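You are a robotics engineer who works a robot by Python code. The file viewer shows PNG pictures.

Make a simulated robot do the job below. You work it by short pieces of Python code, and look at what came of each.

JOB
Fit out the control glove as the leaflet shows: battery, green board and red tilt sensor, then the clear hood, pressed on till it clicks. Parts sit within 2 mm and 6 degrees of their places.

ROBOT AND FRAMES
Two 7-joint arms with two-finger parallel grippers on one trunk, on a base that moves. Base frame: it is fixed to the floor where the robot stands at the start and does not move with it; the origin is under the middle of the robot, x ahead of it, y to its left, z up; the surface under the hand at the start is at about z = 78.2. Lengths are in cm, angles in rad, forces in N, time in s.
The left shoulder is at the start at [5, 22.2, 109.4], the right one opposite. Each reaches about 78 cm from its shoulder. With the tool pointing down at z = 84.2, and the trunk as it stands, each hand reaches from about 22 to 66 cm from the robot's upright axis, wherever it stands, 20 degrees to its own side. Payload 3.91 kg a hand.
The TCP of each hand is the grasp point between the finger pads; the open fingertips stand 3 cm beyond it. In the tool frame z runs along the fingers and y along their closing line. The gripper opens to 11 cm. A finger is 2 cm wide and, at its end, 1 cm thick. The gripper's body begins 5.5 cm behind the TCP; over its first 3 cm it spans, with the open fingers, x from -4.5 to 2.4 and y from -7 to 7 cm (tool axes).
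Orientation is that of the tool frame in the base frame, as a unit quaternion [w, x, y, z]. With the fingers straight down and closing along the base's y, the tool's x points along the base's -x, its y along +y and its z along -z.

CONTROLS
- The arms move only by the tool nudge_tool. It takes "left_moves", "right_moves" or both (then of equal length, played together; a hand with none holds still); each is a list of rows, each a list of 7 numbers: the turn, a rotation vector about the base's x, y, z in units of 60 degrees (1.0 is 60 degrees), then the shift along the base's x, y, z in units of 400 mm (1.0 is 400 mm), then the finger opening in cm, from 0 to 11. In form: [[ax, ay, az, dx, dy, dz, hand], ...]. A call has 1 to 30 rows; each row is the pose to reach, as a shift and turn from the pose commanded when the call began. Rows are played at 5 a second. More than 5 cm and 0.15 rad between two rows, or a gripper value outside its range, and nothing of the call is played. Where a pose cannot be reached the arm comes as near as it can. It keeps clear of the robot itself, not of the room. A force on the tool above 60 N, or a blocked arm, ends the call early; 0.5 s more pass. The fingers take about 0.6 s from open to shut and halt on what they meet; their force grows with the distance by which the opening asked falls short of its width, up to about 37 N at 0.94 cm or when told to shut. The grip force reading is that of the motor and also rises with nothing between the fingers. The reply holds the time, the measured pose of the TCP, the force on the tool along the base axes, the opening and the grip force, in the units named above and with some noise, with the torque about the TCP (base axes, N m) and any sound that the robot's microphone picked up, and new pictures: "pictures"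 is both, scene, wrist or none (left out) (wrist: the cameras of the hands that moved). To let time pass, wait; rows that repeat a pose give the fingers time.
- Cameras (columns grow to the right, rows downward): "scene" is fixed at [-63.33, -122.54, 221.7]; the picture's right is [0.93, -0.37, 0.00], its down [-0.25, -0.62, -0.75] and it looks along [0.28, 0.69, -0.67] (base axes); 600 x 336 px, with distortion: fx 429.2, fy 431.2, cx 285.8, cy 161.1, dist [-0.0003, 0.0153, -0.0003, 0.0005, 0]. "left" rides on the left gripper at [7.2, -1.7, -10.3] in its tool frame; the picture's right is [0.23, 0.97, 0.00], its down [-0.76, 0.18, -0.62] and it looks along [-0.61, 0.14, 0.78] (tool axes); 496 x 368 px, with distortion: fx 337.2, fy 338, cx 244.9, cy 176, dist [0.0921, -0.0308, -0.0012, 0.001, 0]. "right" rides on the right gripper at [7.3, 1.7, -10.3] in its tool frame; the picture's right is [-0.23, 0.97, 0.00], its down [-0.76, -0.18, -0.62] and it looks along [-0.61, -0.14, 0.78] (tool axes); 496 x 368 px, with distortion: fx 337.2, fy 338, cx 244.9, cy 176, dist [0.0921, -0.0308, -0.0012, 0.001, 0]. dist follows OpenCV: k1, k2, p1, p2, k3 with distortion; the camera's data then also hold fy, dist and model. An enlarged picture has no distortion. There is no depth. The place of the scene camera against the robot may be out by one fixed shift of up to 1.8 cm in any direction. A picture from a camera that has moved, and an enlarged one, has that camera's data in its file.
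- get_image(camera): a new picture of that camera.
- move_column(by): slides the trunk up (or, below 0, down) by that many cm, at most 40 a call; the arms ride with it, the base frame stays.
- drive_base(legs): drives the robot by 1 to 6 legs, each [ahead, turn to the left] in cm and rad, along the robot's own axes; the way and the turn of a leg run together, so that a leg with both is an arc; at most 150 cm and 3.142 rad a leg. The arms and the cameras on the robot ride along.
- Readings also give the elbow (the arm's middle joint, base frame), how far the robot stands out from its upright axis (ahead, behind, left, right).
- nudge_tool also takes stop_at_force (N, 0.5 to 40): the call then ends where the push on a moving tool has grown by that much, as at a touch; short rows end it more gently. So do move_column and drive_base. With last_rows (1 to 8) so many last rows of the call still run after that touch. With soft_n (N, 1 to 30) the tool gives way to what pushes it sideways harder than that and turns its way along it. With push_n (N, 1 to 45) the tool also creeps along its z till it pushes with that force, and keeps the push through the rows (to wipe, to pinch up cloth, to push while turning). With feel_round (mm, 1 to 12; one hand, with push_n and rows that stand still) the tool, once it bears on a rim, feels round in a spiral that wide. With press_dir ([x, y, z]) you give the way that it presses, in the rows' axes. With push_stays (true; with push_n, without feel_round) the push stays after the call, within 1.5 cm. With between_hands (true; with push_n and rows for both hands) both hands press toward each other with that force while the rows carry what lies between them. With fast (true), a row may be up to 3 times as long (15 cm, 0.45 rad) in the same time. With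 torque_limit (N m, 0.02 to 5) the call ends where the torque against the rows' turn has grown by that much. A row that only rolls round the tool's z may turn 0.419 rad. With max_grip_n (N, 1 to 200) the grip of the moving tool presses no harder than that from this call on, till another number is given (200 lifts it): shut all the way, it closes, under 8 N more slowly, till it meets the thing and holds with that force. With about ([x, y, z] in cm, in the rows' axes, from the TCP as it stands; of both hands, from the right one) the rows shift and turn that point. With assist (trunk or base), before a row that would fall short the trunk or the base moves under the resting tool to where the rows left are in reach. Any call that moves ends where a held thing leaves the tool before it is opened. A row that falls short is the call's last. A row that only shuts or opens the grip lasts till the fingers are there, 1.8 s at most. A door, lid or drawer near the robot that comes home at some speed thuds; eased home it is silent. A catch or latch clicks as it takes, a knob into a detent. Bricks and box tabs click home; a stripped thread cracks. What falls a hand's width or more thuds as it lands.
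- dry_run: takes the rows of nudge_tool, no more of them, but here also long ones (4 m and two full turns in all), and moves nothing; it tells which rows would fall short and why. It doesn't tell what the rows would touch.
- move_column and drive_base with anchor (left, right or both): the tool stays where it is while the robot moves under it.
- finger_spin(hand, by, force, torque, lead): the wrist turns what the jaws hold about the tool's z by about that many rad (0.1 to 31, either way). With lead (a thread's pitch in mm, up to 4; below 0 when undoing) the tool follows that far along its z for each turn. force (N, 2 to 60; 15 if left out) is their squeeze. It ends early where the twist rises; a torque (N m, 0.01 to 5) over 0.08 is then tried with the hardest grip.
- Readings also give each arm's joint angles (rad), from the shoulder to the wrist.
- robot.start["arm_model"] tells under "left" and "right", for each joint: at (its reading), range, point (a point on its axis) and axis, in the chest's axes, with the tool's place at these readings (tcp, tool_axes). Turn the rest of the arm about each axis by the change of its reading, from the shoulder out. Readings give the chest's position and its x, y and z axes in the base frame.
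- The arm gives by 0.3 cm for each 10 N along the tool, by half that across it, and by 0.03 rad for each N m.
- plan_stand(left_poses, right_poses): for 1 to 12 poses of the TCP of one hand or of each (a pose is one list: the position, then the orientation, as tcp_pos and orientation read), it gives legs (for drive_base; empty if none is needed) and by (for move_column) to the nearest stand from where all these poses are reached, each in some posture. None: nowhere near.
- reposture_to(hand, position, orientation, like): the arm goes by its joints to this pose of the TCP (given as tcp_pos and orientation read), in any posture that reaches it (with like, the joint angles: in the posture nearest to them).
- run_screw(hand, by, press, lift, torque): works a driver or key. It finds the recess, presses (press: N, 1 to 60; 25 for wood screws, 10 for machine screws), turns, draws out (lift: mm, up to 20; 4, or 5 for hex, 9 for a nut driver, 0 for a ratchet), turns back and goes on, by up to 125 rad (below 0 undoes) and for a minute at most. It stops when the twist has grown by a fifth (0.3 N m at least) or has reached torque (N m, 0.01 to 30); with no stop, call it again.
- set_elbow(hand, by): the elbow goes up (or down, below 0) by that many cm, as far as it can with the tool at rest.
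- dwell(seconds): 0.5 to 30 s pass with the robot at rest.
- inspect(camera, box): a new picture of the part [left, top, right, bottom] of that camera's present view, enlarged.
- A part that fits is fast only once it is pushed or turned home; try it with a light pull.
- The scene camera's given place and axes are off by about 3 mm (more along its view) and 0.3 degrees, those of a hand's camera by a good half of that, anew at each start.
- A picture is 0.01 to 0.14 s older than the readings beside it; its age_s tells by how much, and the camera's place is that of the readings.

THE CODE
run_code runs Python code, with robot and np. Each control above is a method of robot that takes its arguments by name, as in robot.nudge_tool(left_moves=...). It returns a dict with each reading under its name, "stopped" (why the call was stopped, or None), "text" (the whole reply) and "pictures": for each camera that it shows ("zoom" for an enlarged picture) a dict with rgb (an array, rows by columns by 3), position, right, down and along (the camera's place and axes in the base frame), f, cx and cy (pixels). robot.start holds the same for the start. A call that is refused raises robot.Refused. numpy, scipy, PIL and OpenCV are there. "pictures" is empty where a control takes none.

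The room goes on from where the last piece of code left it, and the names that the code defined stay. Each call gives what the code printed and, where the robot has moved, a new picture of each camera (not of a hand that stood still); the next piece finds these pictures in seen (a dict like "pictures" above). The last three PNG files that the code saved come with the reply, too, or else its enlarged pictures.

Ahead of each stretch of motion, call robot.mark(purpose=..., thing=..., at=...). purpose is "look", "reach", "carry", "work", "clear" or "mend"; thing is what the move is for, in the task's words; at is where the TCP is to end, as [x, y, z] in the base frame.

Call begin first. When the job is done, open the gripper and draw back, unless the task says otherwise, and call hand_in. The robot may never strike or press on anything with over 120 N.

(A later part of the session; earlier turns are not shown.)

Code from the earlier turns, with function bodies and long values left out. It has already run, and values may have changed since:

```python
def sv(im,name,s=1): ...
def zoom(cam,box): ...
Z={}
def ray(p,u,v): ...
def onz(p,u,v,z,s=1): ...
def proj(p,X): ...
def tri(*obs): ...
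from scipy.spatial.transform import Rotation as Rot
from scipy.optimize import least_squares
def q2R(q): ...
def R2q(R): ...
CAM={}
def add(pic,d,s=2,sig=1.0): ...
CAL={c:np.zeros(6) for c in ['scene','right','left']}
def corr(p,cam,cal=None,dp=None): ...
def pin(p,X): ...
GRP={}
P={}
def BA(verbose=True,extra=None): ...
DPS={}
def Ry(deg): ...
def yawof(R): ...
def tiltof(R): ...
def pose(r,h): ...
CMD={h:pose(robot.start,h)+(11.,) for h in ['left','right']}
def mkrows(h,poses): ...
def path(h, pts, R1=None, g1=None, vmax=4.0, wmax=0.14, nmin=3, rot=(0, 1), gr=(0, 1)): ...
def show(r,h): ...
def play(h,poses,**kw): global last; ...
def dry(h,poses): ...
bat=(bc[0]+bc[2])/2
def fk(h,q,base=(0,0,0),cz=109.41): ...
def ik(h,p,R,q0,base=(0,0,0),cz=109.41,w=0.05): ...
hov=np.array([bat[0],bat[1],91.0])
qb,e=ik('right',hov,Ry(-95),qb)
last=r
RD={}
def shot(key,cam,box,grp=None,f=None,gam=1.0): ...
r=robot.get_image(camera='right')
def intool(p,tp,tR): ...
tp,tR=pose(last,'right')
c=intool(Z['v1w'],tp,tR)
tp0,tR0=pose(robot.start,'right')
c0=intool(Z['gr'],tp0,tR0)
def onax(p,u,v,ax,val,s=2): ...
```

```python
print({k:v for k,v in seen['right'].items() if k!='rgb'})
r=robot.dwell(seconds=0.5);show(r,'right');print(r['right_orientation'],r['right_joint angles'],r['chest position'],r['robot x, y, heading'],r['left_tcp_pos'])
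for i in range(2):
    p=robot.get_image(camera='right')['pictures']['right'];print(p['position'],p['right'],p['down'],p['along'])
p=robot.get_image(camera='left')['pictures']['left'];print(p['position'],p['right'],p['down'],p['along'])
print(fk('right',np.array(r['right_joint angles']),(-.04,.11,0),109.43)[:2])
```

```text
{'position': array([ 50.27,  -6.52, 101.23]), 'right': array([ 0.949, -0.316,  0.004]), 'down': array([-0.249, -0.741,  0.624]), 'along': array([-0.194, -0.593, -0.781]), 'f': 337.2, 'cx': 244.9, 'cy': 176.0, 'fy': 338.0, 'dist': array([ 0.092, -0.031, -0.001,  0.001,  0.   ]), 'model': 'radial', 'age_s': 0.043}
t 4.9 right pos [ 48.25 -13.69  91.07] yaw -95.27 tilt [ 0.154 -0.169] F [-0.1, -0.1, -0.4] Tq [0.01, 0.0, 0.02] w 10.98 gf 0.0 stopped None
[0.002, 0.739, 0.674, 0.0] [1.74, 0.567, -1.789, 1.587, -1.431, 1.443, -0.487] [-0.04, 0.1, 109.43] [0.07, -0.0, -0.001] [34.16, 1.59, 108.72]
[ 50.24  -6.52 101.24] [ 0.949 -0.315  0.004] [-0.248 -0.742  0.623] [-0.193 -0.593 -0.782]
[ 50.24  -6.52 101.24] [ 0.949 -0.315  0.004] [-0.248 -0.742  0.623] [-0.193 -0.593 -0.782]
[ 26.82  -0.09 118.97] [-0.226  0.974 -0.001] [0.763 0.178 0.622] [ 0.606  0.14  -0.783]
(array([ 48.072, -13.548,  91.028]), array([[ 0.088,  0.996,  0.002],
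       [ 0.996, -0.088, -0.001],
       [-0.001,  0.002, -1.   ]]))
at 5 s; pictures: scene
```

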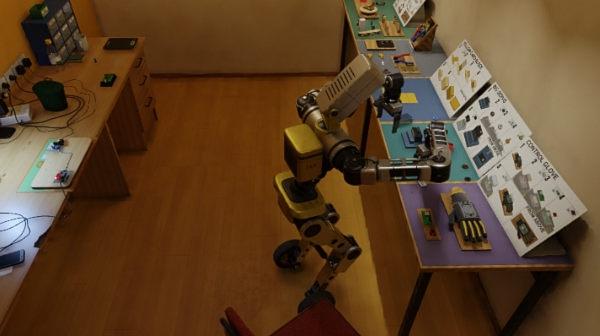

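```python
NOM={'right':dict(position=np.array([7.3,1.7,-10.3]),right=(c['right']+c0['right'])/2,down=(c['down']+c0['down'])/2,along=(c['along']+c0['along'])/2)}
def tcam(p,h='right',cal=None):
    q=dict(p);q.update(NOM[h]);return corr(q,h,cal)
zero={k:np.zeros(6) for k in CAL}
FT=[('v1fl',396,181,1,-1),('v1fl',612,596,-1,-1),('v1fr',336,148,1,1),('v1fr',335,607,-1,1)]
for k,u,v,sx,sy in FT: print(onax(tcam(Z[k],cal=zero),u,v,1,5.49*sy),onax(tcam(Z[k],cal=zero),u,v,2,3.0))
print('spot',onz(Z['v1m'],494.5,469,78.2,2),onz(corr(Z['v1m'],'right'),494.5,469,78.2,2),P['spot'])
print('mat corner',onz(Z['v1m'],74,78,78.2,2),onz(Z['L1'],443,23,78.2,2))
add('v1m',dict(spot=(494.5,469),matc=(74,79),g1=(592,283),g2=(608,576),spot3=(404,699)))
add('v1w',dict(spot4=(301,541),gb=(721,421),trayWF=(476,613),teal=(25,28)))
add('L1',dict(matc=(443,23),teal=(486,52)))
add('R1',dict(spot4=(294,7),trayWF=(183,173),gb=(361,380),by0=(668,195),by1=(659,272)),sig=1.5)
add('v1b',dict(by0=(297,221),by1=(635,130)),sig=4)
add('ps',dict(trayWF=(585,56)))
add('s_bat',dict(spot=(291,649),g1=(345,533)));add('s3',dict(spot3=(190,187),matc=(118,94),gb=(382,148)))
def ext(cal,X):
    r=[]
    for k,u,v,sx,sy in FT:
        e=pin(tcam(Z[k],cal=cal),[sx*1.0,sy*5.49,3.0])[0]-[(u+.5)/2-.5,(v+.5)/2-.5]; r+=list(e/8)
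    return np.array(r)
X=BA();print(DPS);print(ext(CAL,X)*8)
X=BA(extra=ext);print(DPS);print(ext(CAL,X)*8)
for n in ['spot','matc','g1','spot3','spot4','teal','by0','by1','pWN','pFF','pinF']: print(n,X[n])
```

```text
[ 0.989 -5.49   3.186] [ 1.076 -5.391  3.   ]
[-0.932 -5.49   3.172] [-0.827 -5.398  3.   ]
[1.126 5.49  2.928] [1.093 5.511 3.   ]
[-0.765  5.49   2.943] [-0.8    5.506  3.   ]
spot [ 41.042 -16.691  78.2  ] [ 40.975 -16.827  78.2  ] [ 40.957 -16.844  78.198]
mat corner [38.378 -9.731 78.2  ] [38.336 -9.709 78.2  ]
scene [0.148 0.763 1.152] [-0.139 -0.194  0.107] sd [0.519 0.611 0.667] [0.159 0.152 0.192]
right [ 0.041  0.116 -0.227] [-0.109 -0.003  0.062] sd [0.094 0.097 0.144] [0.143 0.131 0.137]
left [-0.024 -0.055 -0.089] [ 0.043 -0.002  0.025] sd [0.12  0.118 0.167] [0.14  0.144 0.147]
L1 0.35 []; R1 0.21 []; br 0.09 []; gr 0.15 []; gs 0.2 []; h1 0.45 []; h2 0.2 []; ps 0.2 []; s3 0.87 []; s_bat 0.53 []; sr 0.28 []; ss 0.65 []; v1b 0.13 []; v1m 0.38 []; v1w 0.25 []; 
{'left0': array([-0.   , -0.001, -0.001,  0.   , -0.   ,  0.   ]), 'right0': array([ 0.   ,  0.001, -0.   , -0.   ,  0.   ,  0.   ]), 'v1': array([ 0.   ,  0.001, -0.002, -0.   , -0.   ,  0.   ])}
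[ -2.672  -2.902   1.886   2.921 -20.142   1.75  -17.906   8.697]
scene [0.48  0.938 1.509] [-0.098 -0.254  0.121] sd [0.477 0.605 0.528] [0.157 0.144 0.19 ]
right [-0.042  0.129 -0.101] [-0.045  0.087  0.087] sd [0.051 0.048 0.073] [0.114 0.111 0.125]
left [-0.046 -0.073 -0.073] [ 0.062 -0.011  0.005] sd [0.115 0.119 0.164] [0.14  0.142 0.143]
L1 0.44 []; R1 0.22 []; br 0.1 []; gr 0.15 []; gs 0.2 []; h1 0.44 []; h2 0.19 []; ps 0.22 []; s3 0.84 []; s_bat 0.53 []; sr 0.28 []; ss 0.65 []; v1b 0.1 []; v1m 0.39 []; v1w 0.32 []; 
{'left0': array([-0.001, -0.001, -0.001,  0.   , -0.   ,  0.   ]), 'right0': array([ 0.003, -0.001, -0.003,  0.   ,  0.   ,  0.   ]), 'v1': array([ 0.004,  0.003, -0.002, -0.   ,  0.   ,  0.   ])}
[-1.245 -4.704  3.916  3.1   -6.253 -3.01  -5.239  6.236]
spot [ 40.933 -16.83   78.183]
matc [38.209 -9.85  78.027]
g1 [ 43.625 -14.575  78.216]
spot3 [ 37.568 -20.297  78.202]
spot4 [ 38.035 -23.98   78.119]
teal [38.823 -8.382 78.128]
by0 [ 46.844 -11.955  79.09 ]
by1 [ 49.664 -12.128  79.205]
pWN [ 50.727 -33.786  85.031]
pFF [ 52.657 -44.098  85.09 ]
pinF [ 50.457 -42.095  86.892]
at 5 s; pictures: none, as the robot has not moved
```

```python
def ext(cal,X):
    r=[]
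    for k,u,v,sx,sy in FT:
        e=pin(tcam(Z[k],cal=cal),[sx*0.95,sy*5.49,3.0])[0]-[(u+.5)/2-.5,(v+.5)/2-.5]; r+=list(e/10)
    return np.array(r)
X=BA(extra=ext);print(ext(CAL,X)*10)
def ff(x):
    r=[]
    for k,u,v,sx,sy in FT:
        c=tcam(Z[k]);c['position']=c['position']+x[:3]
        r+=list(pin(c,[sx*x[3],sy*5.49,3.0])[0]-[(u+.5)/2-.5,(v+.5)/2-.5])
    return np.r_[np.array(r)/2,x[:3]/.04]
s=least_squares(ff,[0,0,0,.95]);print(s.x,s.fun)
DN={'right':s.x[:3]}
def truepose(p,h='right'):
    def M(q):
        R=np.stack([q['right'],q['down'],q['along']],1);U,_,Vt=np.linalg.svd(R);return U@Vt
    R=M(p)@M(NOM[h]).T
    return np.array(p['position'])-R@(NOM[h]['position']+DN[h]),R
def now(h='right',pr=True):
    p,R=truepose(robot.get_image(camera=h)['pictures'][h],h)
    if pr: print('true',p,'yaw %.2f'%yawof(R),'tilt',tiltof(R),'| cmd',CMD[h][0],'%.2f'%yawof(CMD[h][1]))
    return p,R
now()
cb=corr(Z['v1b'],'right')
for n,pts in dict(L=[(285,200),(413,650)],R=[(640,130),(733,580)],far=[(460,672),(700,615)],near=[(310,105),(580,33)]).items():
    a,b=[onz(cb,u,v,79.03,2) for u,v in pts];print(n,a,b,np.degrees(np.arctan2(*(b-a)[1::-1])))
print('near bottom',onz(cb,310,82,78.3,2),onz(cb,580,9,78.3,2))
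cg=corr(Z['gr'],'right')
for n in ['pWN','pFN','pFF','cWN','cFN','cFF','cWF','pinWN','pinWF','pinF']: print(n,P[n])
ua=(P['pWN']-P['pFN']);print('yaw',np.degrees(np.arctan2(ua[1],ua[0])))
MC=(P['pWN']+P['pFF'])/2;ua[2]=0;ua/=np.linalg.norm(ua);va=np.array([ua[1],-ua[0],0])
def loc(X): return np.array([(X-MC)@ua,(X-MC)@va,X[2]-MC[2]])
zc=np.mean([P[n][2] for n in ['cWN','cFN','cFF','cWF']])
print(MC,zc)
for u,v in [(402,275),(614,301),(376,516),(580,540),(380,497),(583,521),(281,264),(731,314),(264,486),(697,533)]: print(u,v,loc(onz(cg,u,v,zc,2)))
for n in ['cWN','cFN','cFF','cWF','pinWN','pinWF','pinF']: print(n,loc(P[n]))
```

```text
scene [0.462 0.919 1.498] [-0.104 -0.249  0.122] sd [0.484 0.606 0.548] [0.157 0.146 0.191]
right [-0.03   0.134 -0.103] [-0.043  0.073  0.083] sd [0.056 0.053 0.084] [0.116 0.113 0.128]
left [-0.048 -0.071 -0.073] [ 0.061 -0.012  0.005] sd [0.116 0.119 0.164] [0.14  0.143 0.144]
L1 0.43 []; R1 0.22 []; br 0.09 []; gr 0.15 []; gs 0.2 []; h1 0.44 []; h2 0.19 []; ps 0.22 []; s3 0.84 []; s_bat 0.53 []; sr 0.28 []; ss 0.65 []; v1b 0.1 []; v1m 0.39 []; v1w 0.32 []; 
[ 0.896  0.531  0.438 -2.463 -7.465  2.968 -6.351  0.257]
[-0.027 -0.029  0.056  0.957] [ 0.124 -0.202  0.536 -0.49  -0.578  0.255 -0.263  0.343 -0.684 -0.721  1.411]
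true [ 47.97  -13.628  90.996] yaw -95.10 tilt [ 0.23  -0.073] | cmd [ 48.154 -13.7    91.   ] -95.00
L [ 46.8   -11.779  79.03 ] [ 46.486 -15.787  79.03 ] -94.4737885576217
R [ 49.707 -12.188  79.03 ] [ 49.429 -16.075  79.03 ] -94.08373022946982
far [ 46.823 -16.126  79.03 ] [ 49.06  -16.298  79.03 ] -4.405238362113656
near [ 47.253 -11.169  79.03 ] [ 49.461 -11.351  79.03 ] -4.7205541611575805
near bottom [ 47.219 -11.155  78.3  ] [ 49.488 -11.338  78.3  ]
pWN [ 50.732 -33.788  85.031]
pFN [ 47.515 -42.103  85.061]
pFF [ 52.661 -44.101  85.092]
cWN [ 51.024 -35.654  85.538]
cFN [ 48.967 -40.927  85.558]
cFF [ 52.405 -42.26   85.574]
cWF [ 54.41  -36.967  85.608]
pinWN [ 52.037 -35.469  86.935]
pinWF [ 53.699 -36.118  86.928]
pinF [ 50.461 -42.097  86.894]
yaw 68.85069133845234
[ 51.696 -38.945  85.061] 85.56974740602257
402 275 [-1.199 -1.559  0.508]
614 301 [ 1.201 -1.541  0.508]
376 516 [-1.219  1.828  0.508]
580 540 [1.195 1.847 0.508]
380 497 [-1.195  1.546  0.508]
583 521 [1.199 1.566 0.508]
281 264 [-2.555 -1.518  0.508]
731 314 [ 2.533 -1.549  0.508]
264 486 [-2.55   1.574  0.508]
697 533 [2.55  1.556 0.508]
cWN [ 2.827 -1.814  0.477]
cFN [-2.833 -1.83   0.497]
cFF [-2.836  1.857  0.513]
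cWF [2.824 1.817 0.547]
pinWN [ 3.364 -0.936  1.874]
pinWF [3.36  0.848 1.866]
pinF [-3.386 -0.015  1.832]
at 5 s; pictures: none, as the robot has not moved
```

```python
def tocmd(h,p,R):
    # command that brings the true pose to p,R
    tp,tR=now(h,False);cp,cR,_=CMD[h]
    return np.array(p)+(cp-tp),R@tR.T@cR
BG=np.array([48.12,-13.735,81.38])
p,R=tocmd('right',BG,Ry(-94.4))
robot.mark(purpose='reach',thing='battery',at=BG.tolist())
r=play('right',path('right',[p+[0,0,4],p],R,4.0,vmax=2.5,gr=(0,.8)))
now()
shot('v2','right',[170,70,370,218],'v2','a.png',0.8)
```

```text
t 6.6 right pos [ 48.57 -13.78  81.32] yaw -94.21 tilt [-0.408 -0.066] F [-0.8, 0.0, -0.3] Tq [0.01, 0.0, 0.01] w 4.0 gf 0.1 stopped None
true [ 48.279 -13.63   81.273] yaw -94.17 tilt [-0.37  -0.101] | cmd [ 48.304 -13.807  81.384] -94.30
at 7 s; pictures: scene, right, a.png
```

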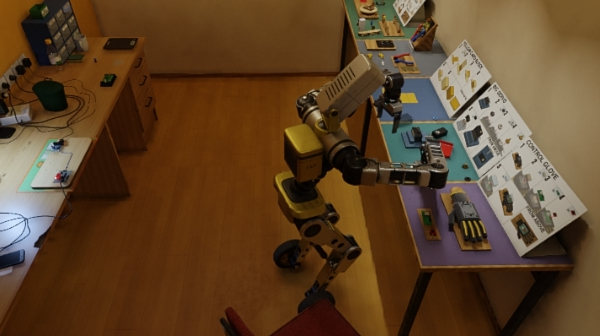

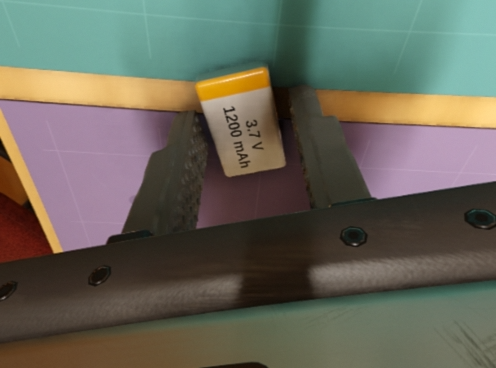

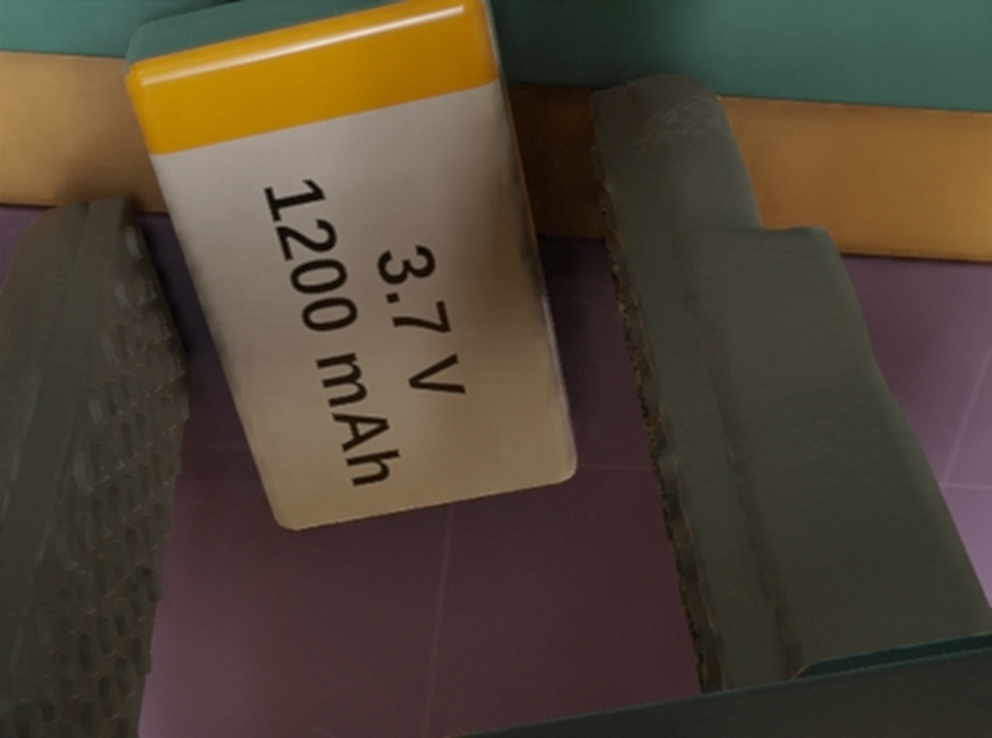

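```python
cb=corr(Z['v2'],'right')
print([onz(cb,u,v,79.05,2) for u,v in [(157,154),(497,78),(310,528),(560,481)]],P['by0'],P['by1'])
p,R=tocmd('right',BG+[0,0,-.03],Ry(-94.4))
R=CMD['right'][1]
r=play('right',[(p,R,3.6),(p,R,0.0)],max_grip_n=15)
now()
shot('v3','right',[160,50,340,184],'v3','a.png',0.8)
```

```text
[array([ 46.895, -11.931,  79.05 ]), array([ 49.702, -12.121,  79.05 ]), array([ 46.826, -16.   ,  79.05 ]), array([ 49.244, -16.158,  79.05 ])] [ 46.848 -11.958  79.09 ] [ 49.669 -12.132  79.204]
t 7.7 right pos [ 48.21 -13.88  81.47] yaw -94.30 tilt [-0.246 -0.072] F [0.3, -0.7, -0.5] Tq [0.03, -0.01, 0.01] w 2.92 gf 13.9 stopped None
true [ 48.21  -13.864  81.445] yaw -94.18 tilt [-0.238 -0.073] | cmd [ 48.145 -13.912  81.46 ] -94.30
at 8 s; pictures: scene, right, a.png
```

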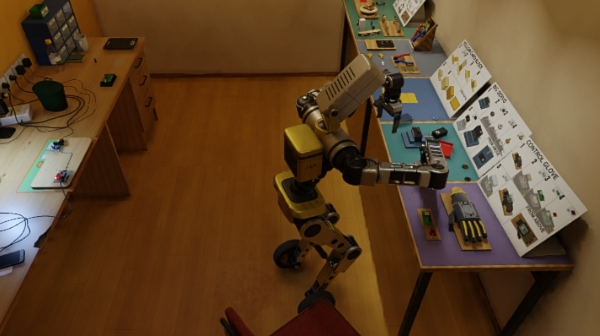

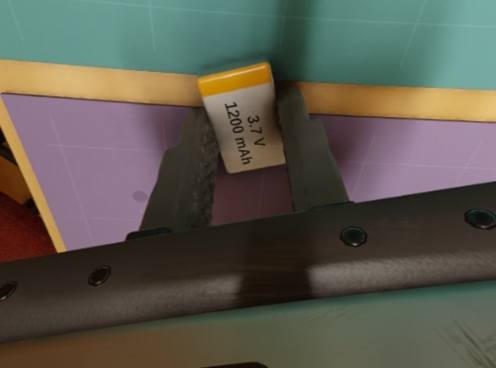

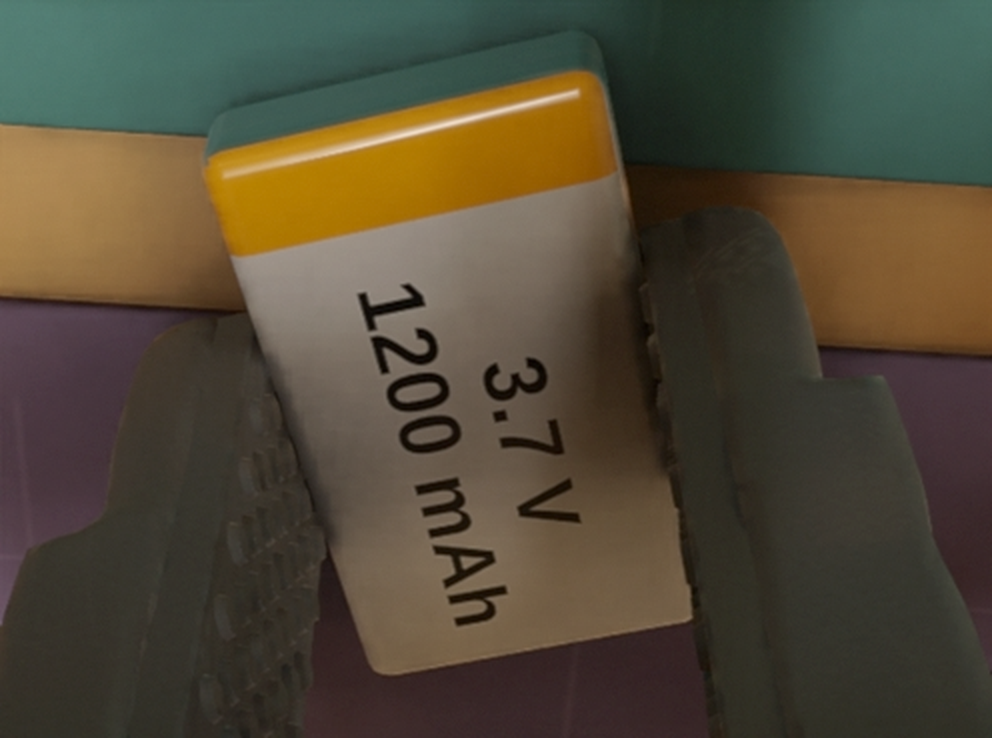

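```python
cb=corr(Z['v3'],'right')
print([onz(cb,u,v,79.05,2) for u,v in [(240,257),(612,174),(410,672),(680,623)]])
print('near bottom',onz(cb,260,100,78.3,2),onz(cb,550,34,78.3,2))
ct=tcam(Z['v3']);ct['position']=ct['position']+DN['right']
def TC(k,h='right'):
    c=tcam(Z[k],h);c['position']=c['position']+DN[h];return c
zt=81.445-79.05
print('tool far',[onax(ct,u,v,2,zt) for u,v in [(410,672),(680,623)]])
print('tool near top',[onax(ct,u,v,2,zt+.03) for u,v in [(260,139),(550,73)]])
print('tool near bot',[onax(ct,u,v,2,81.445-78.3) for u,v in [(260,100),(550,34)]])
print('tool left',[onax(ct,u,v,2,zt+.03) for u,v in [(226,243),(366,650)]])
shot('v3m','right',[0,70,200,218],'v3','a.png',0.8)
```

```text
[array([ 46.931, -12.1  ,  79.05 ]), array([ 49.718, -12.298,  79.05 ]), array([ 46.889, -16.173,  79.05 ]), array([ 49.252, -16.356,  79.05 ])]
near bottom [ 47.336 -11.289  78.3  ] [ 49.519 -11.46   78.3  ]
tool far [array([-2.389, -1.138,  2.395]), array([-2.406,  1.231,  2.395])]
tool near top [array([ 2.49 , -0.988,  2.425]), array([2.482, 1.113, 2.425])]
tool near bot [array([ 2.51 , -1.046,  3.145]), array([2.495, 1.142, 3.145])]
tool left [array([ 1.788, -1.468,  2.425]), array([-2.091, -1.454,  2.425])]
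at 8 s; pictures: a.png
```

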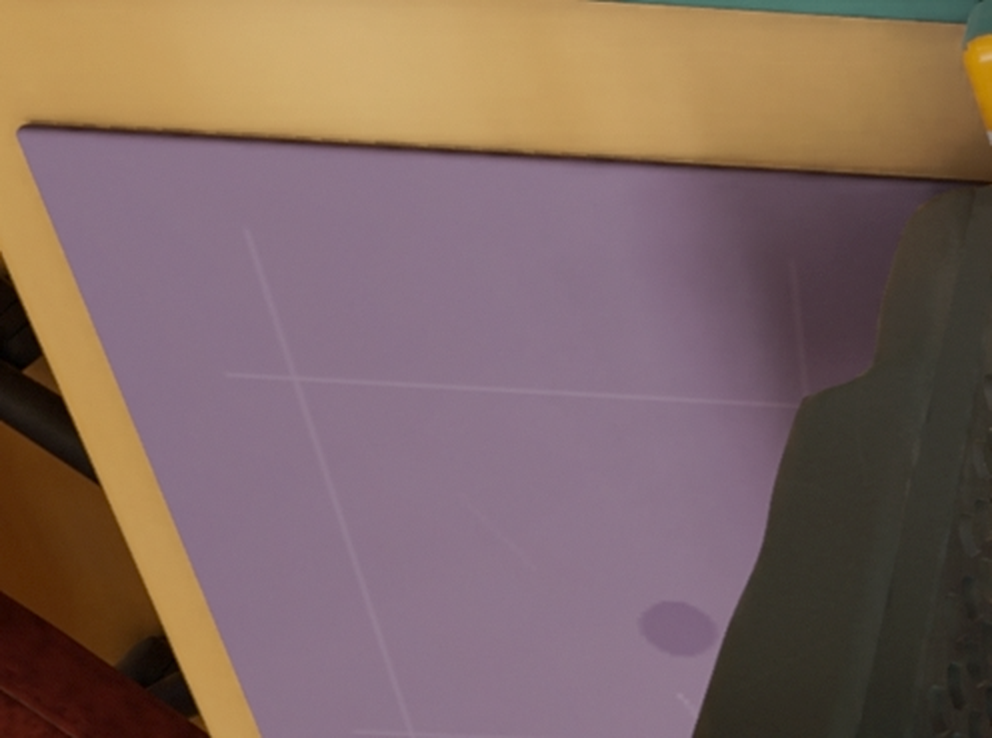

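```python
a=corr(Z['v3m'],'right');b=corr(Z['v1m'],'right')
print('spot',onz(a,678,628,78.2,2),onz(b,494.5,469,78.2,2),onz(corr(Z['R1'],'right'),518,46,78.2,2))
print('g0',onz(a,297,378,78.2,2),onz(b,241,268,78.2,2))
print('g1',onz(a,806,406,78.2,2),onz(b,592,283,78.2,2))
print('corner',onz(a,17,127,78.2,2),onz(b,73,77,78.2,2))
shot('v3w','right',[0,70,200,218],'v3');print(Z['v3w']['position'],Z['v3m']['position'],Z['v3']['position'],seen['right']['position'])
c2=corr(Z['v2'],'right');print('v2 lines',onz(c2,450,520,78.2,2),onz(c2,428,720,78.2,2),onz(c2,620,468,78.2,2),onz(c2,215,446,78.2,2))
c1=corr(Z['v1w'],'right');print('v1 lines',onz(c1,536,260,78.2,2),onz(c1,525,395,78.2,2),onz(c1,620,229,78.2,2),onz(c1,420,221,78.2,2))
```

```text
spot [ 41.26  -16.816  78.2  ] [ 40.967 -16.819  78.2  ] [ 40.93  -16.854  78.2  ]
g0 [ 39.326 -12.819  78.2  ] [ 38.992 -12.782  78.2  ]
g1 [ 43.862 -14.579  78.2  ] [ 43.608 -14.566  78.2  ]
corner [38.619 -9.868 78.2  ] [38.288 -9.791 78.2  ]
[50.45 -6.72 91.67] [50.45 -6.72 91.67] [50.45 -6.72 91.67] [50.45 -6.72 91.67]
v2 lines [ 47.974 -16.963  78.2  ] [ 46.953 -19.661  78.2  ] [ 49.766 -16.828  78.2  ] [ 46.018 -15.381  78.2  ]
v1 lines [ 47.881 -17.18   78.2  ] [ 46.398 -20.974  78.2  ] [ 50.114 -17.054  78.2  ] [ 45.455 -15.269  78.2  ]
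at 8 s; pictures: 055_zoom.png
```

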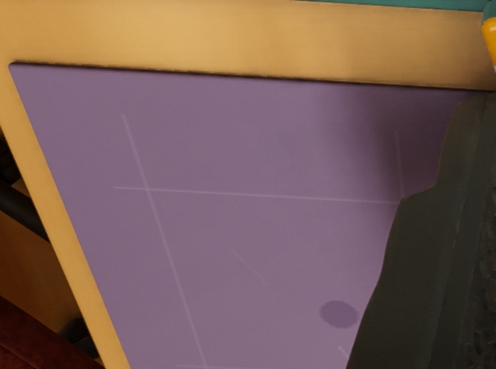

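```python
tl,Rl=pose(robot.start,'left');cl=intool(robot.start['pictures']['left'],tl,Rl)
NOM['left']=dict(position=np.array([7.2,-1.7,-10.3]),right=cl['right'],down=cl['down'],along=cl['along']);DN['left']=np.zeros(3);DN['right']=np.zeros(3)
def repose(p,h,tp,tR):
    if 'orig' not in p: p['orig']={k:p[k] for k in ['position','right','down','along']}
    _,Rc=truepose(p['orig'],h)
    R=Rot.from_matrix([tR,Rc]).mean().as_matrix()
    p['position']=tp+R@NOM[h]['position']
    for k in ['right','down','along']: p[k]=R@NOM[h][k]
    p['tool']=(tp,R)
for k in Z:
    if CAM[k]=='scene': continue
    g=GRP.get(k)
    if g is None: repose(Z[k],CAM[k],*pose(robot.start,CAM[k]))
    elif g=='v1': repose(Z[k],'right',tp,tR)
    elif g=='v3': repose(Z[k],'right',*pose(last,'right'))
    elif g=='v2': repose(Z[k],'right',np.array([48.57,-13.78,81.32]),truepose(Z[k])[1])
def shot(key,cam,box,grp=None,f=None,gam=1.0):
    r=robot.inspect(camera=cam,box=[int(round(b)) for b in box]); Z[key]=r['pictures']['zoom']; CAM[key]=cam
    if cam!='scene': GRP[key]=grp; repose(Z[key],cam,*pose(last,cam))
    if f: sv((255*(Z[key]['rgb']/255.)**gam).astype(np.uint8),f,2)
    return Z[key]
add('v3m',dict(spot=(678,628),g0=(297,378),g1=(806,406),matc=(18,129)));add('v1m',dict(g0=(241,268)));add('s_bat',dict(g0=(85,537)),sig=1.5)
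print(tp)
X=BA();print(DPS);print(ext(CAL,X)*10)
X=BA(extra=ext);print(DPS);print(ext(CAL,X)*10)
for n in ['spot','matc','g1','spot3','spot4','teal','by0','by1','pWN','pFF','pinF']: print(n,X[n])
```

```text
Traceback (most recent call last):
  File "code24", line 11, in <module>
    if CAM[k]=='scene': continue
       ~~~^^^
KeyError: 'base'
at 8 s; pictures: none, as the robot has not moved
```

```python
CAM['base']='scene'
for k in Z:
    if CAM[k]=='scene': continue
    g=GRP.get(k)
    if g is None: repose(Z[k],CAM[k],*pose(robot.start,CAM[k]))
    elif g=='v1': repose(Z[k],'right',tp,tR)
    elif g=='v3': repose(Z[k],'right',*pose(last,'right'))
    elif g=='v2': repose(Z[k],'right',np.array([48.57,-13.78,81.32]),truepose(Z[k])[1])
def shot(key,cam,box,grp=None,f=None,gam=1.0):
    r=robot.inspect(camera=cam,box=[int(round(b)) for b in box]); Z[key]=r['pictures']['zoom']; CAM[key]=cam
    if cam!='scene': GRP[key]=grp; repose(Z[key],cam,*pose(last,cam))
    if f: sv((255*(Z[key]['rgb']/255.)**gam).astype(np.uint8),f,2)
    return Z[key]
add('v3m',dict(spot=(678,628),g0=(297,378),g1=(806,406),matc=(18,129)));add('v1m',dict(g0=(241,268)));add('s_bat',dict(g0=(85,537)),sig=1.5)
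print(tp)
X=BA();print(DPS);print(ext(CAL,X)*10)
X=BA(extra=ext);print(DPS);print(ext(CAL,X)*10)
for n in ['spot','matc','g1','spot3','spot4','teal','by0','by1','pWN','pFF','pinF']: print(n,X[n])
```

```text
[ 48.26 -13.7   91.06]
scene [0.125 0.83  0.623] [-0.15  -0.168  0.062] sd [0.5   0.609 0.564] [0.158 0.148 0.19 ]
right [ 0.012  0.196 -0.219] [-0.191 -0.048  0.073] sd [0.087 0.091 0.112] [0.14  0.125 0.132]
left [-0.071 -0.048 -0.136] [ 0.053 -0.063  0.006] sd [0.121 0.118 0.169] [0.14  0.147 0.145]
L1 0.18 []; R1 0.21 []; br 0.09 []; gr 0.15 []; gs 0.2 []; h1 0.45 []; h2 0.2 []; ps 0.2 []; s3 1.01 ['matc']; s_bat 0.64 []; sr 0.28 []; ss 0.65 []; v1b 0.18 []; v1m 0.3 []; v1w 0.15 []; v3m 0.36 []; 
{'left0': array([-0.001, -0.001, -0.001,  0.   , -0.   ,  0.   ]), 'right0': array([ 0.001,  0.002, -0.   , -0.   ,  0.   ,  0.   ]), 'v1': array([-0.003, -0.   ,  0.002, -0.   , -0.   , -0.   ]), 'v3': array([ 0.002,  0.001, -0.003, -0.   , -0.   ,  0.   ])}
[  5.505 -10.887   4.325 -14.923 -13.875  -6.221 -12.131  -9.932]
scene [0.224 0.951 0.969] [-0.118 -0.17   0.075] sd [0.461 0.603 0.515] [0.155 0.138 0.19 ]
right [-0.024  0.122 -0.144] [-0.213  0.009  0.111] sd [0.054 0.052 0.076] [0.117 0.11  0.127]
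left [-0.064 -0.054 -0.097] [ 0.054 -0.044  0.002] sd [0.115 0.117 0.164] [0.139 0.143 0.143]
L1 0.24 []; R1 0.24 []; br 0.09 []; gr 0.15 []; gs 0.2 []; h1 0.43 []; h2 0.19 []; ps 0.2 []; s3 0.97 ['matc']; s_bat 0.68 []; sr 0.28 []; ss 0.65 []; v1b 0.17 []; v1m 0.34 []; v1w 0.17 []; v3m 0.43 []; 
{'left0': array([-0.001, -0.001, -0.001,  0.   , -0.   ,  0.   ]), 'right0': array([ 0.004,  0.003, -0.001, -0.   ,  0.   ,  0.   ]), 'v1': array([-0.004, -0.001,  0.001,  0.   , -0.   , -0.   ]), 'v3': array([ 0.003,  0.007, -0.004, -0.   , -0.   ,  0.   ])}
[ 4.173 -2.912  3.624 -6.59  -7.615 -0.431 -6.419 -3.579]
spot [ 41.115 -16.973  78.142]
matc [38.388 -9.93  78.044]
g1 [ 43.802 -14.692  78.16 ]
spot3 [ 37.701 -20.469  78.192]
spot4 [ 38.171 -24.177  78.131]
teal [38.999 -8.449 78.106]
by0 [ 47.07  -12.078  78.981]
by1 [ 49.922 -12.255  79.096]
pWN [ 50.886 -34.007  85.073]
pFF [ 52.816 -44.35   85.148]
pinF [ 50.606 -42.338  86.948]
at 8 s; pictures: none, as the robot has not moved
```

```python
def mount():
    global MC,ua,va,MY
    MC=(P['pWN']+P['pFF'])/2;ua=(P['pWN']-P['pFN']);ua[2]=0;ua/=np.linalg.norm(ua);va=np.array([ua[1],-ua[0],0]);MY=np.degrees(np.arctan2(ua[1],ua[0]))-180
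    print('MC',MC,'yaw',MY)
mount()
tgt=np.array([MC[0],MC[1],90.4])
ps=path('right',[[48.2,-14,95],[tgt[0],tgt[1]-1,99],tgt],Ry(MY),vmax=3.5)
print(np.array([p for p,_,_ in ps]))
robot.mark(purpose='carry',thing='battery',at=[float(MC[0]),float(MC[1]),88.4])
r=play('right',ps)
shot('v4','right',[150,20,370,184],'v4','a.png',0.8)
shot('s4','scene',[448,192,493,217],None,'b.png',0.8)
```

```text
MC [ 51.851 -39.179  85.11 ] yaw -111.18703941497174
[[ 48.15  -13.932  82.038]
 [ 48.191 -14.187  83.749]
 [ 48.347 -15.246  86.421]
 [ 48.65  -17.354  89.142]
 [ 49.033 -20.043  91.285]
 [ 49.465 -23.072  92.907]
 [ 49.926 -26.304  94.06 ]
 [ 50.407 -29.663  94.753]
 [ 50.902 -33.086  94.914]
 [ 51.396 -36.444  94.285]
 [ 51.748 -38.712  92.612]
 [ 51.845 -39.205  90.977]
 [ 51.851 -39.179  90.4  ]]
t 10.8 right pos [ 51.78 -39.31  90.58] yaw -111.19 tilt [0.254 0.035] F [-0.7, 0.3, -0.7] Tq [-0.03, 0.0, -0.01] w 2.92 gf 13.5 stopped None
at 11 s; pictures: scene, right, a.png, b.png
```

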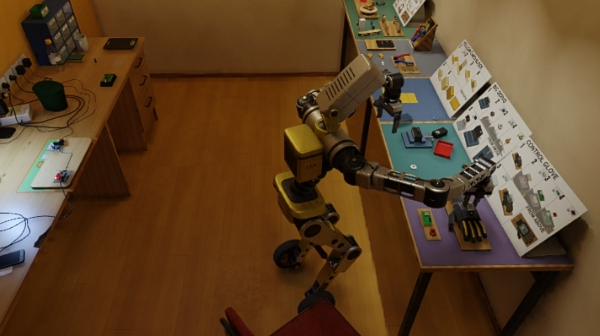

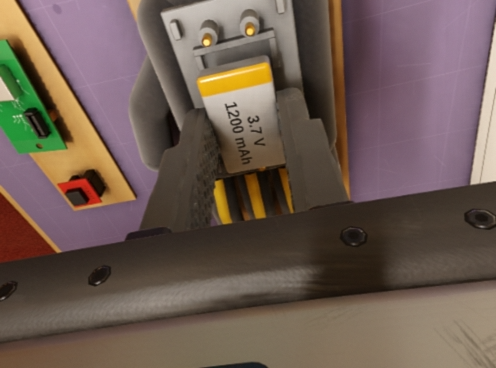

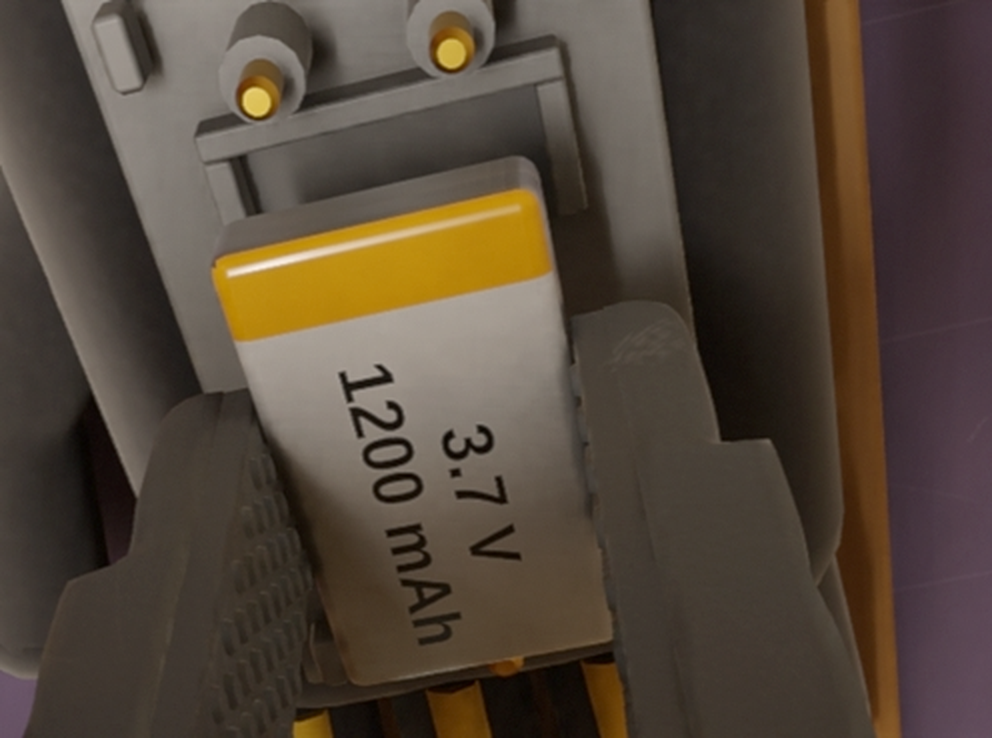

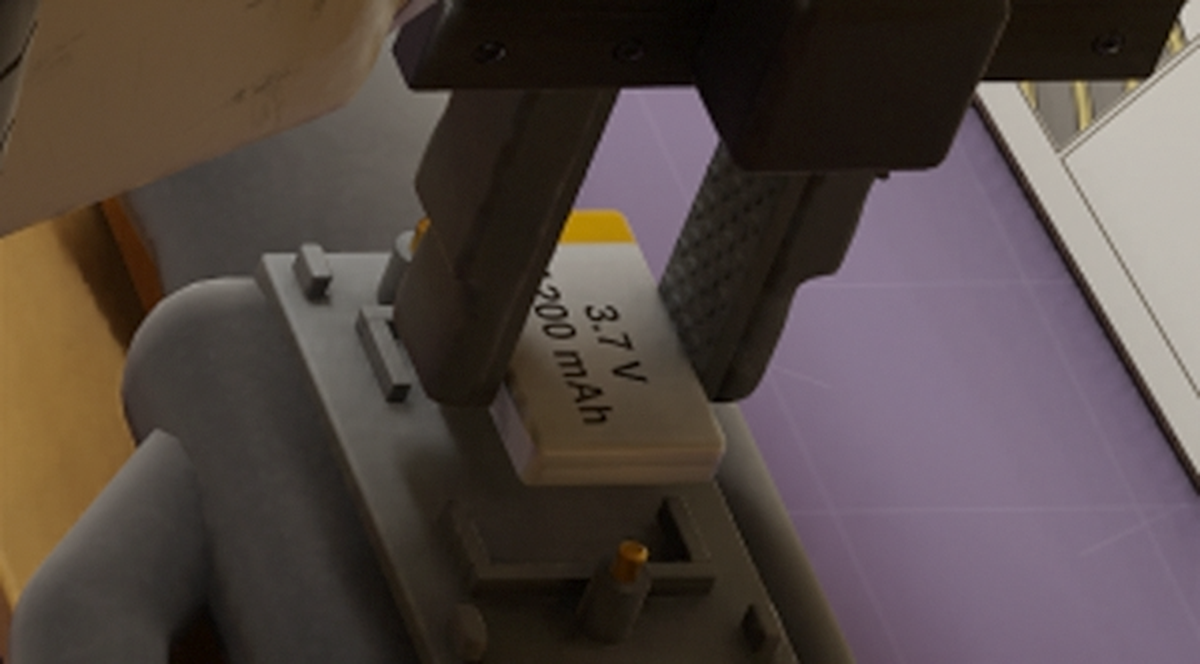

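```python
shot('v4t','right',[150,0,310,119],'v4','a.png',0.8)
shot('v4p','right',[0,90,160,215],'v4','b.png',0.8)
```

```text
at 11 s; pictures: a.png, b.png
```

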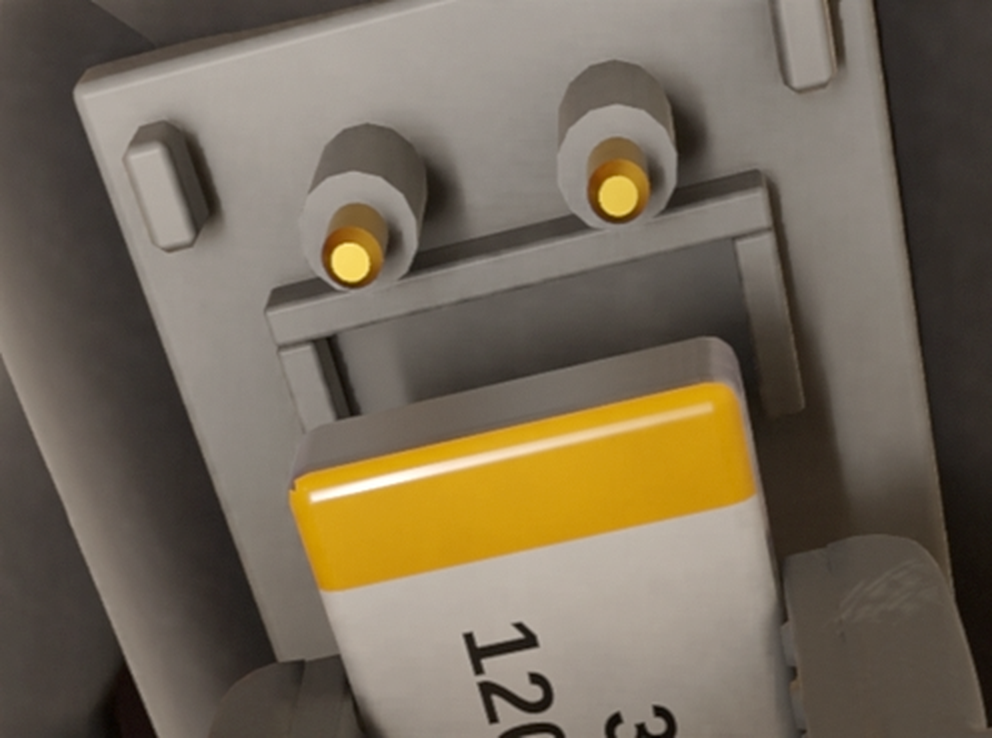

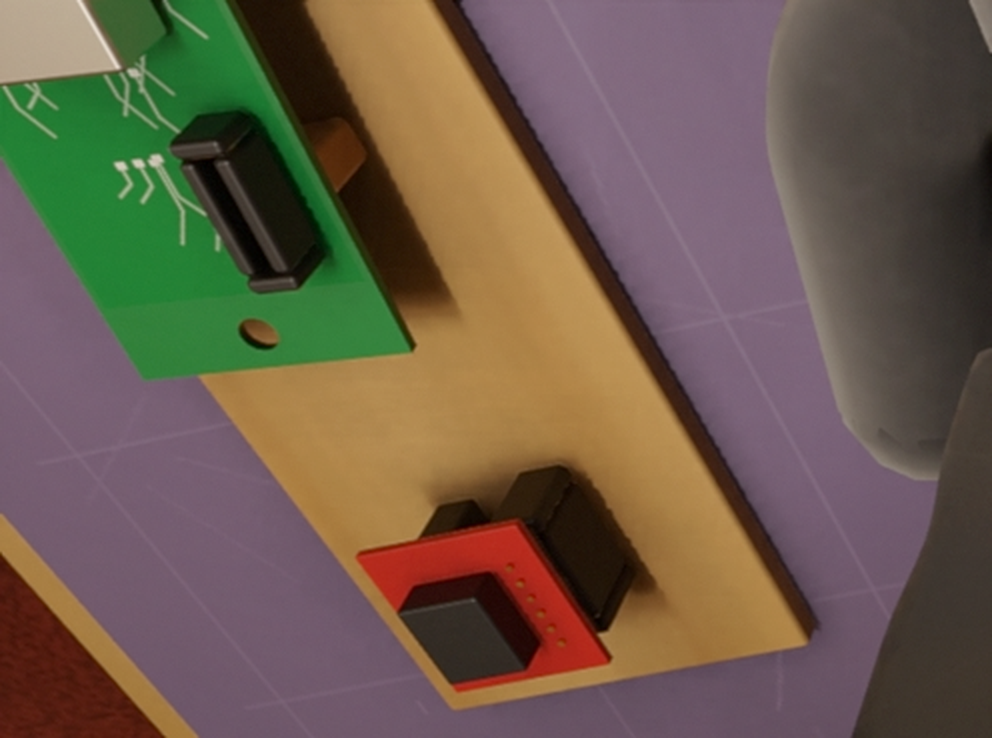

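```python
add('v4t',dict(pinWN=(350,262),pinWF=(617.5,196),cWN=(264,313),cWF=(766,193),pWN=(74,93)),sig=1.5)
add('v4p',dict(hF=(258,333),bFF=(412,352),bFN=(144,379),sWN=(357,557),sWF=(517,523),sFF=(608,665),sFN=(455,690),chWN=(398,612),chWF=(477,595),chFF=(524,670),chFN=(447,685),canFF=(124,71),trayFF=(806,644)),sig=1.5)
X=BA(extra=ext);print(DPS);print(ext(CAL,X)*10);mount()
for n in ['cWN','cFN','cFF','cWF','pinWN','pinWF','pinF']: print(n,P[n],loc(P[n]))
tp4,tR4=Z['v4t']['tool']
c4=corr(Z['v4t'],'right');zc=np.mean([P[n][2] for n in ['cWN','cWF']])
print('inner corners tool',[tR4.T@(onz(c4,u,v,zc,2)-tp4) for u,v in [(315,339),(734,238)]])
print('cradle centre tool',tR4.T@(np.mean([P[n] for n in ['cWN','cFN','cFF','cWF']],0)-tp4))
ct=TC('v4t');ct2=TC('v4')
for zt in [2.3,2.4,2.5]:
    print(zt,'far',[onax(ct2,u,v,2,zt) for u,v in [(385,683),(600,642)]],'near top',[onax(ct,u,v,2,zt+.05) for u,v in [(340,467),(690,384)]],'bot',[onax(ct,u,v,2,zt+.8) for u,v in [(340,418),(690,338)]])
    print('   L',onax(ct,320,580,2,zt+.05),'R',onax(ct,758,495,2,zt+.05))
```

```text
scene [0.379 0.584 0.233] [-0.154 -0.268  0.284] sd [0.401 0.499 0.311] [0.138 0.116 0.145]
right [-0.084  0.113 -0.281] [-0.22   0.038  0.101] sd [0.054 0.048 0.067] [0.097 0.095 0.112]
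left [-0.026 -0.059 -0.156] [ 0.055 -0.034  0.055] sd [0.113 0.117 0.167] [0.138 0.143 0.144]
L1 0.14 []; R1 0.36 []; br 0.15 []; gr 0.35 []; gs 0.37 []; h1 0.48 []; h2 0.21 []; ps 0.25 []; s3 1.04 ['matc']; s_bat 0.78 []; sr 0.37 []; ss 0.61 []; v1b 0.12 []; v1m 0.25 []; v1w 0.16 []; v3m 0.39 []; v4p 0.43 []; v4t 0.42 []; 
{'left0': array([-0.   , -0.001, -0.001,  0.   , -0.   ,  0.   ]), 'right0': array([-0.006,  0.004, -0.009, -0.   , -0.001,  0.001]), 'v1': array([-0.001,  0.006,  0.003, -0.   ,  0.   , -0.   ]), 'v3': array([ 0.014,  0.007,  0.001, -0.   ,  0.001,  0.   ]), 'v4': array([-0.016, -0.018, -0.006,  0.001,  0.   , -0.001])}
[17.718  0.559 15.277 -5.006 -7.375  6.439 -6.327  0.679]
MC [ 51.791 -39.292  85.12 ] yaw -111.12555644224435
cWN [ 51.095 -35.977  85.627] [ 2.841 -1.845  0.508]
cFN [ 49.055 -41.271  85.603] [-2.832 -1.839  0.483]
cFF [ 52.515 -42.619  85.616] [-2.843  1.874  0.496]
cWF [ 54.544 -37.314  85.652] [2.837 1.855 0.533]
pinWN [ 52.176 -35.786  86.954] [ 3.408 -0.905  1.834]
pinWF [ 53.858 -36.442  86.938] [3.403 0.9   1.819]
pinF [ 50.557 -42.452  86.943] [-3.392 -0.012  1.823]
inner corners tool [array([ 2.545, -1.556,  4.941]), array([2.54 , 1.584, 4.954])]
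cradle centre tool [ 0.008 -0.006  4.956]
2.3 far [array([-2.36, -1.14,  2.3 ]), array([-2.35 ,  1.183,  2.3  ])] near top [array([ 2.539, -1.12 ,  2.35 ]), array([2.551, 1.161, 2.35 ])] bot [array([ 2.581, -1.178,  3.1  ]), array([2.566, 1.194, 3.1  ])]
   L [ 1.827 -1.483  2.35 ] R [1.74  1.442 2.35 ]
2.4 far [array([-2.436, -1.162,  2.4  ]), array([-2.426,  1.179,  2.4  ])] near top [array([ 2.501, -1.141,  2.45 ]), array([2.513, 1.157, 2.45 ])] bot [array([ 2.546, -1.198,  3.2  ]), array([2.531, 1.191, 3.2  ])]
   L [ 1.784 -1.507  2.45 ] R [1.696 1.441 2.45 ]
2.5 far [array([-2.511, -1.184,  2.5  ]), array([-2.501,  1.176,  2.5  ])] near top [array([ 2.464, -1.163,  2.55 ]), array([2.476, 1.154, 2.55 ])] bot [array([ 2.51 , -1.219,  3.3  ]), array([2.496, 1.188, 3.3  ])]
   L [ 1.741 -1.531  2.55 ] R [1.653 1.439 2.55 ]
at 11 s; pictures: none, as the robot has not moved
```

```python
def toc(h,p,R=None,gain=1.0):
    tp,tR=pose(last,h);cp,cR,_=CMD[h]
    d=np.array(p)-tp; d[:2]*=gain
    return cp+d,(cR if R is None else R@tR.T@cR)
def down(h,p,R=None,n=4,gain=1.0,g=None,**kw):
    pc,Rc=toc(h,p,R,gain);p0,Ra,g0=CMD[h];ps=[]
    rv=Rot.from_matrix(Rc@Ra.T).as_rotvec()
    for i in range(1,n+1):
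        a=i/n;b=min(1,2*a)
        ps.append((np.r_[p0[:2]+b*(pc-p0)[:2],p0[2]+a*(pc-p0)[2]],Rot.from_rotvec(rv*b).as_matrix()@Ra,g0 if g is None else g0+(g-g0)*b))
    return play(h,ps,**kw)
BT=np.array([51.775,-39.32])
r=down('right',[*BT,89.2],n=4,stop_at_force=4)
e=pose(last,'right')[0][:2]-BT;print(e)
if np.abs(e).max()<0.15 and not r['stopped']:
    r=down('right',[*BT,88.33],n=6,stop_at_force=3.5); print(r['text'][:300])
shot('v5','right',[150,0,370,184],'v5','a.png',0.8)
shot('s5','scene',[448,194,493,219],None,'b.png',0.7)
```

```text
t 11.9 right pos [ 51.83 -38.99  89.21] yaw -111.19 tilt [0.254 0.035] F [0.0, -0.4, -0.8] Tq [0.04, 0.01, 0.02] w 2.92 gf 13.6 stopped None
[0.055 0.33 ]
at 12 s; pictures: scene, right, a.png, b.png
```

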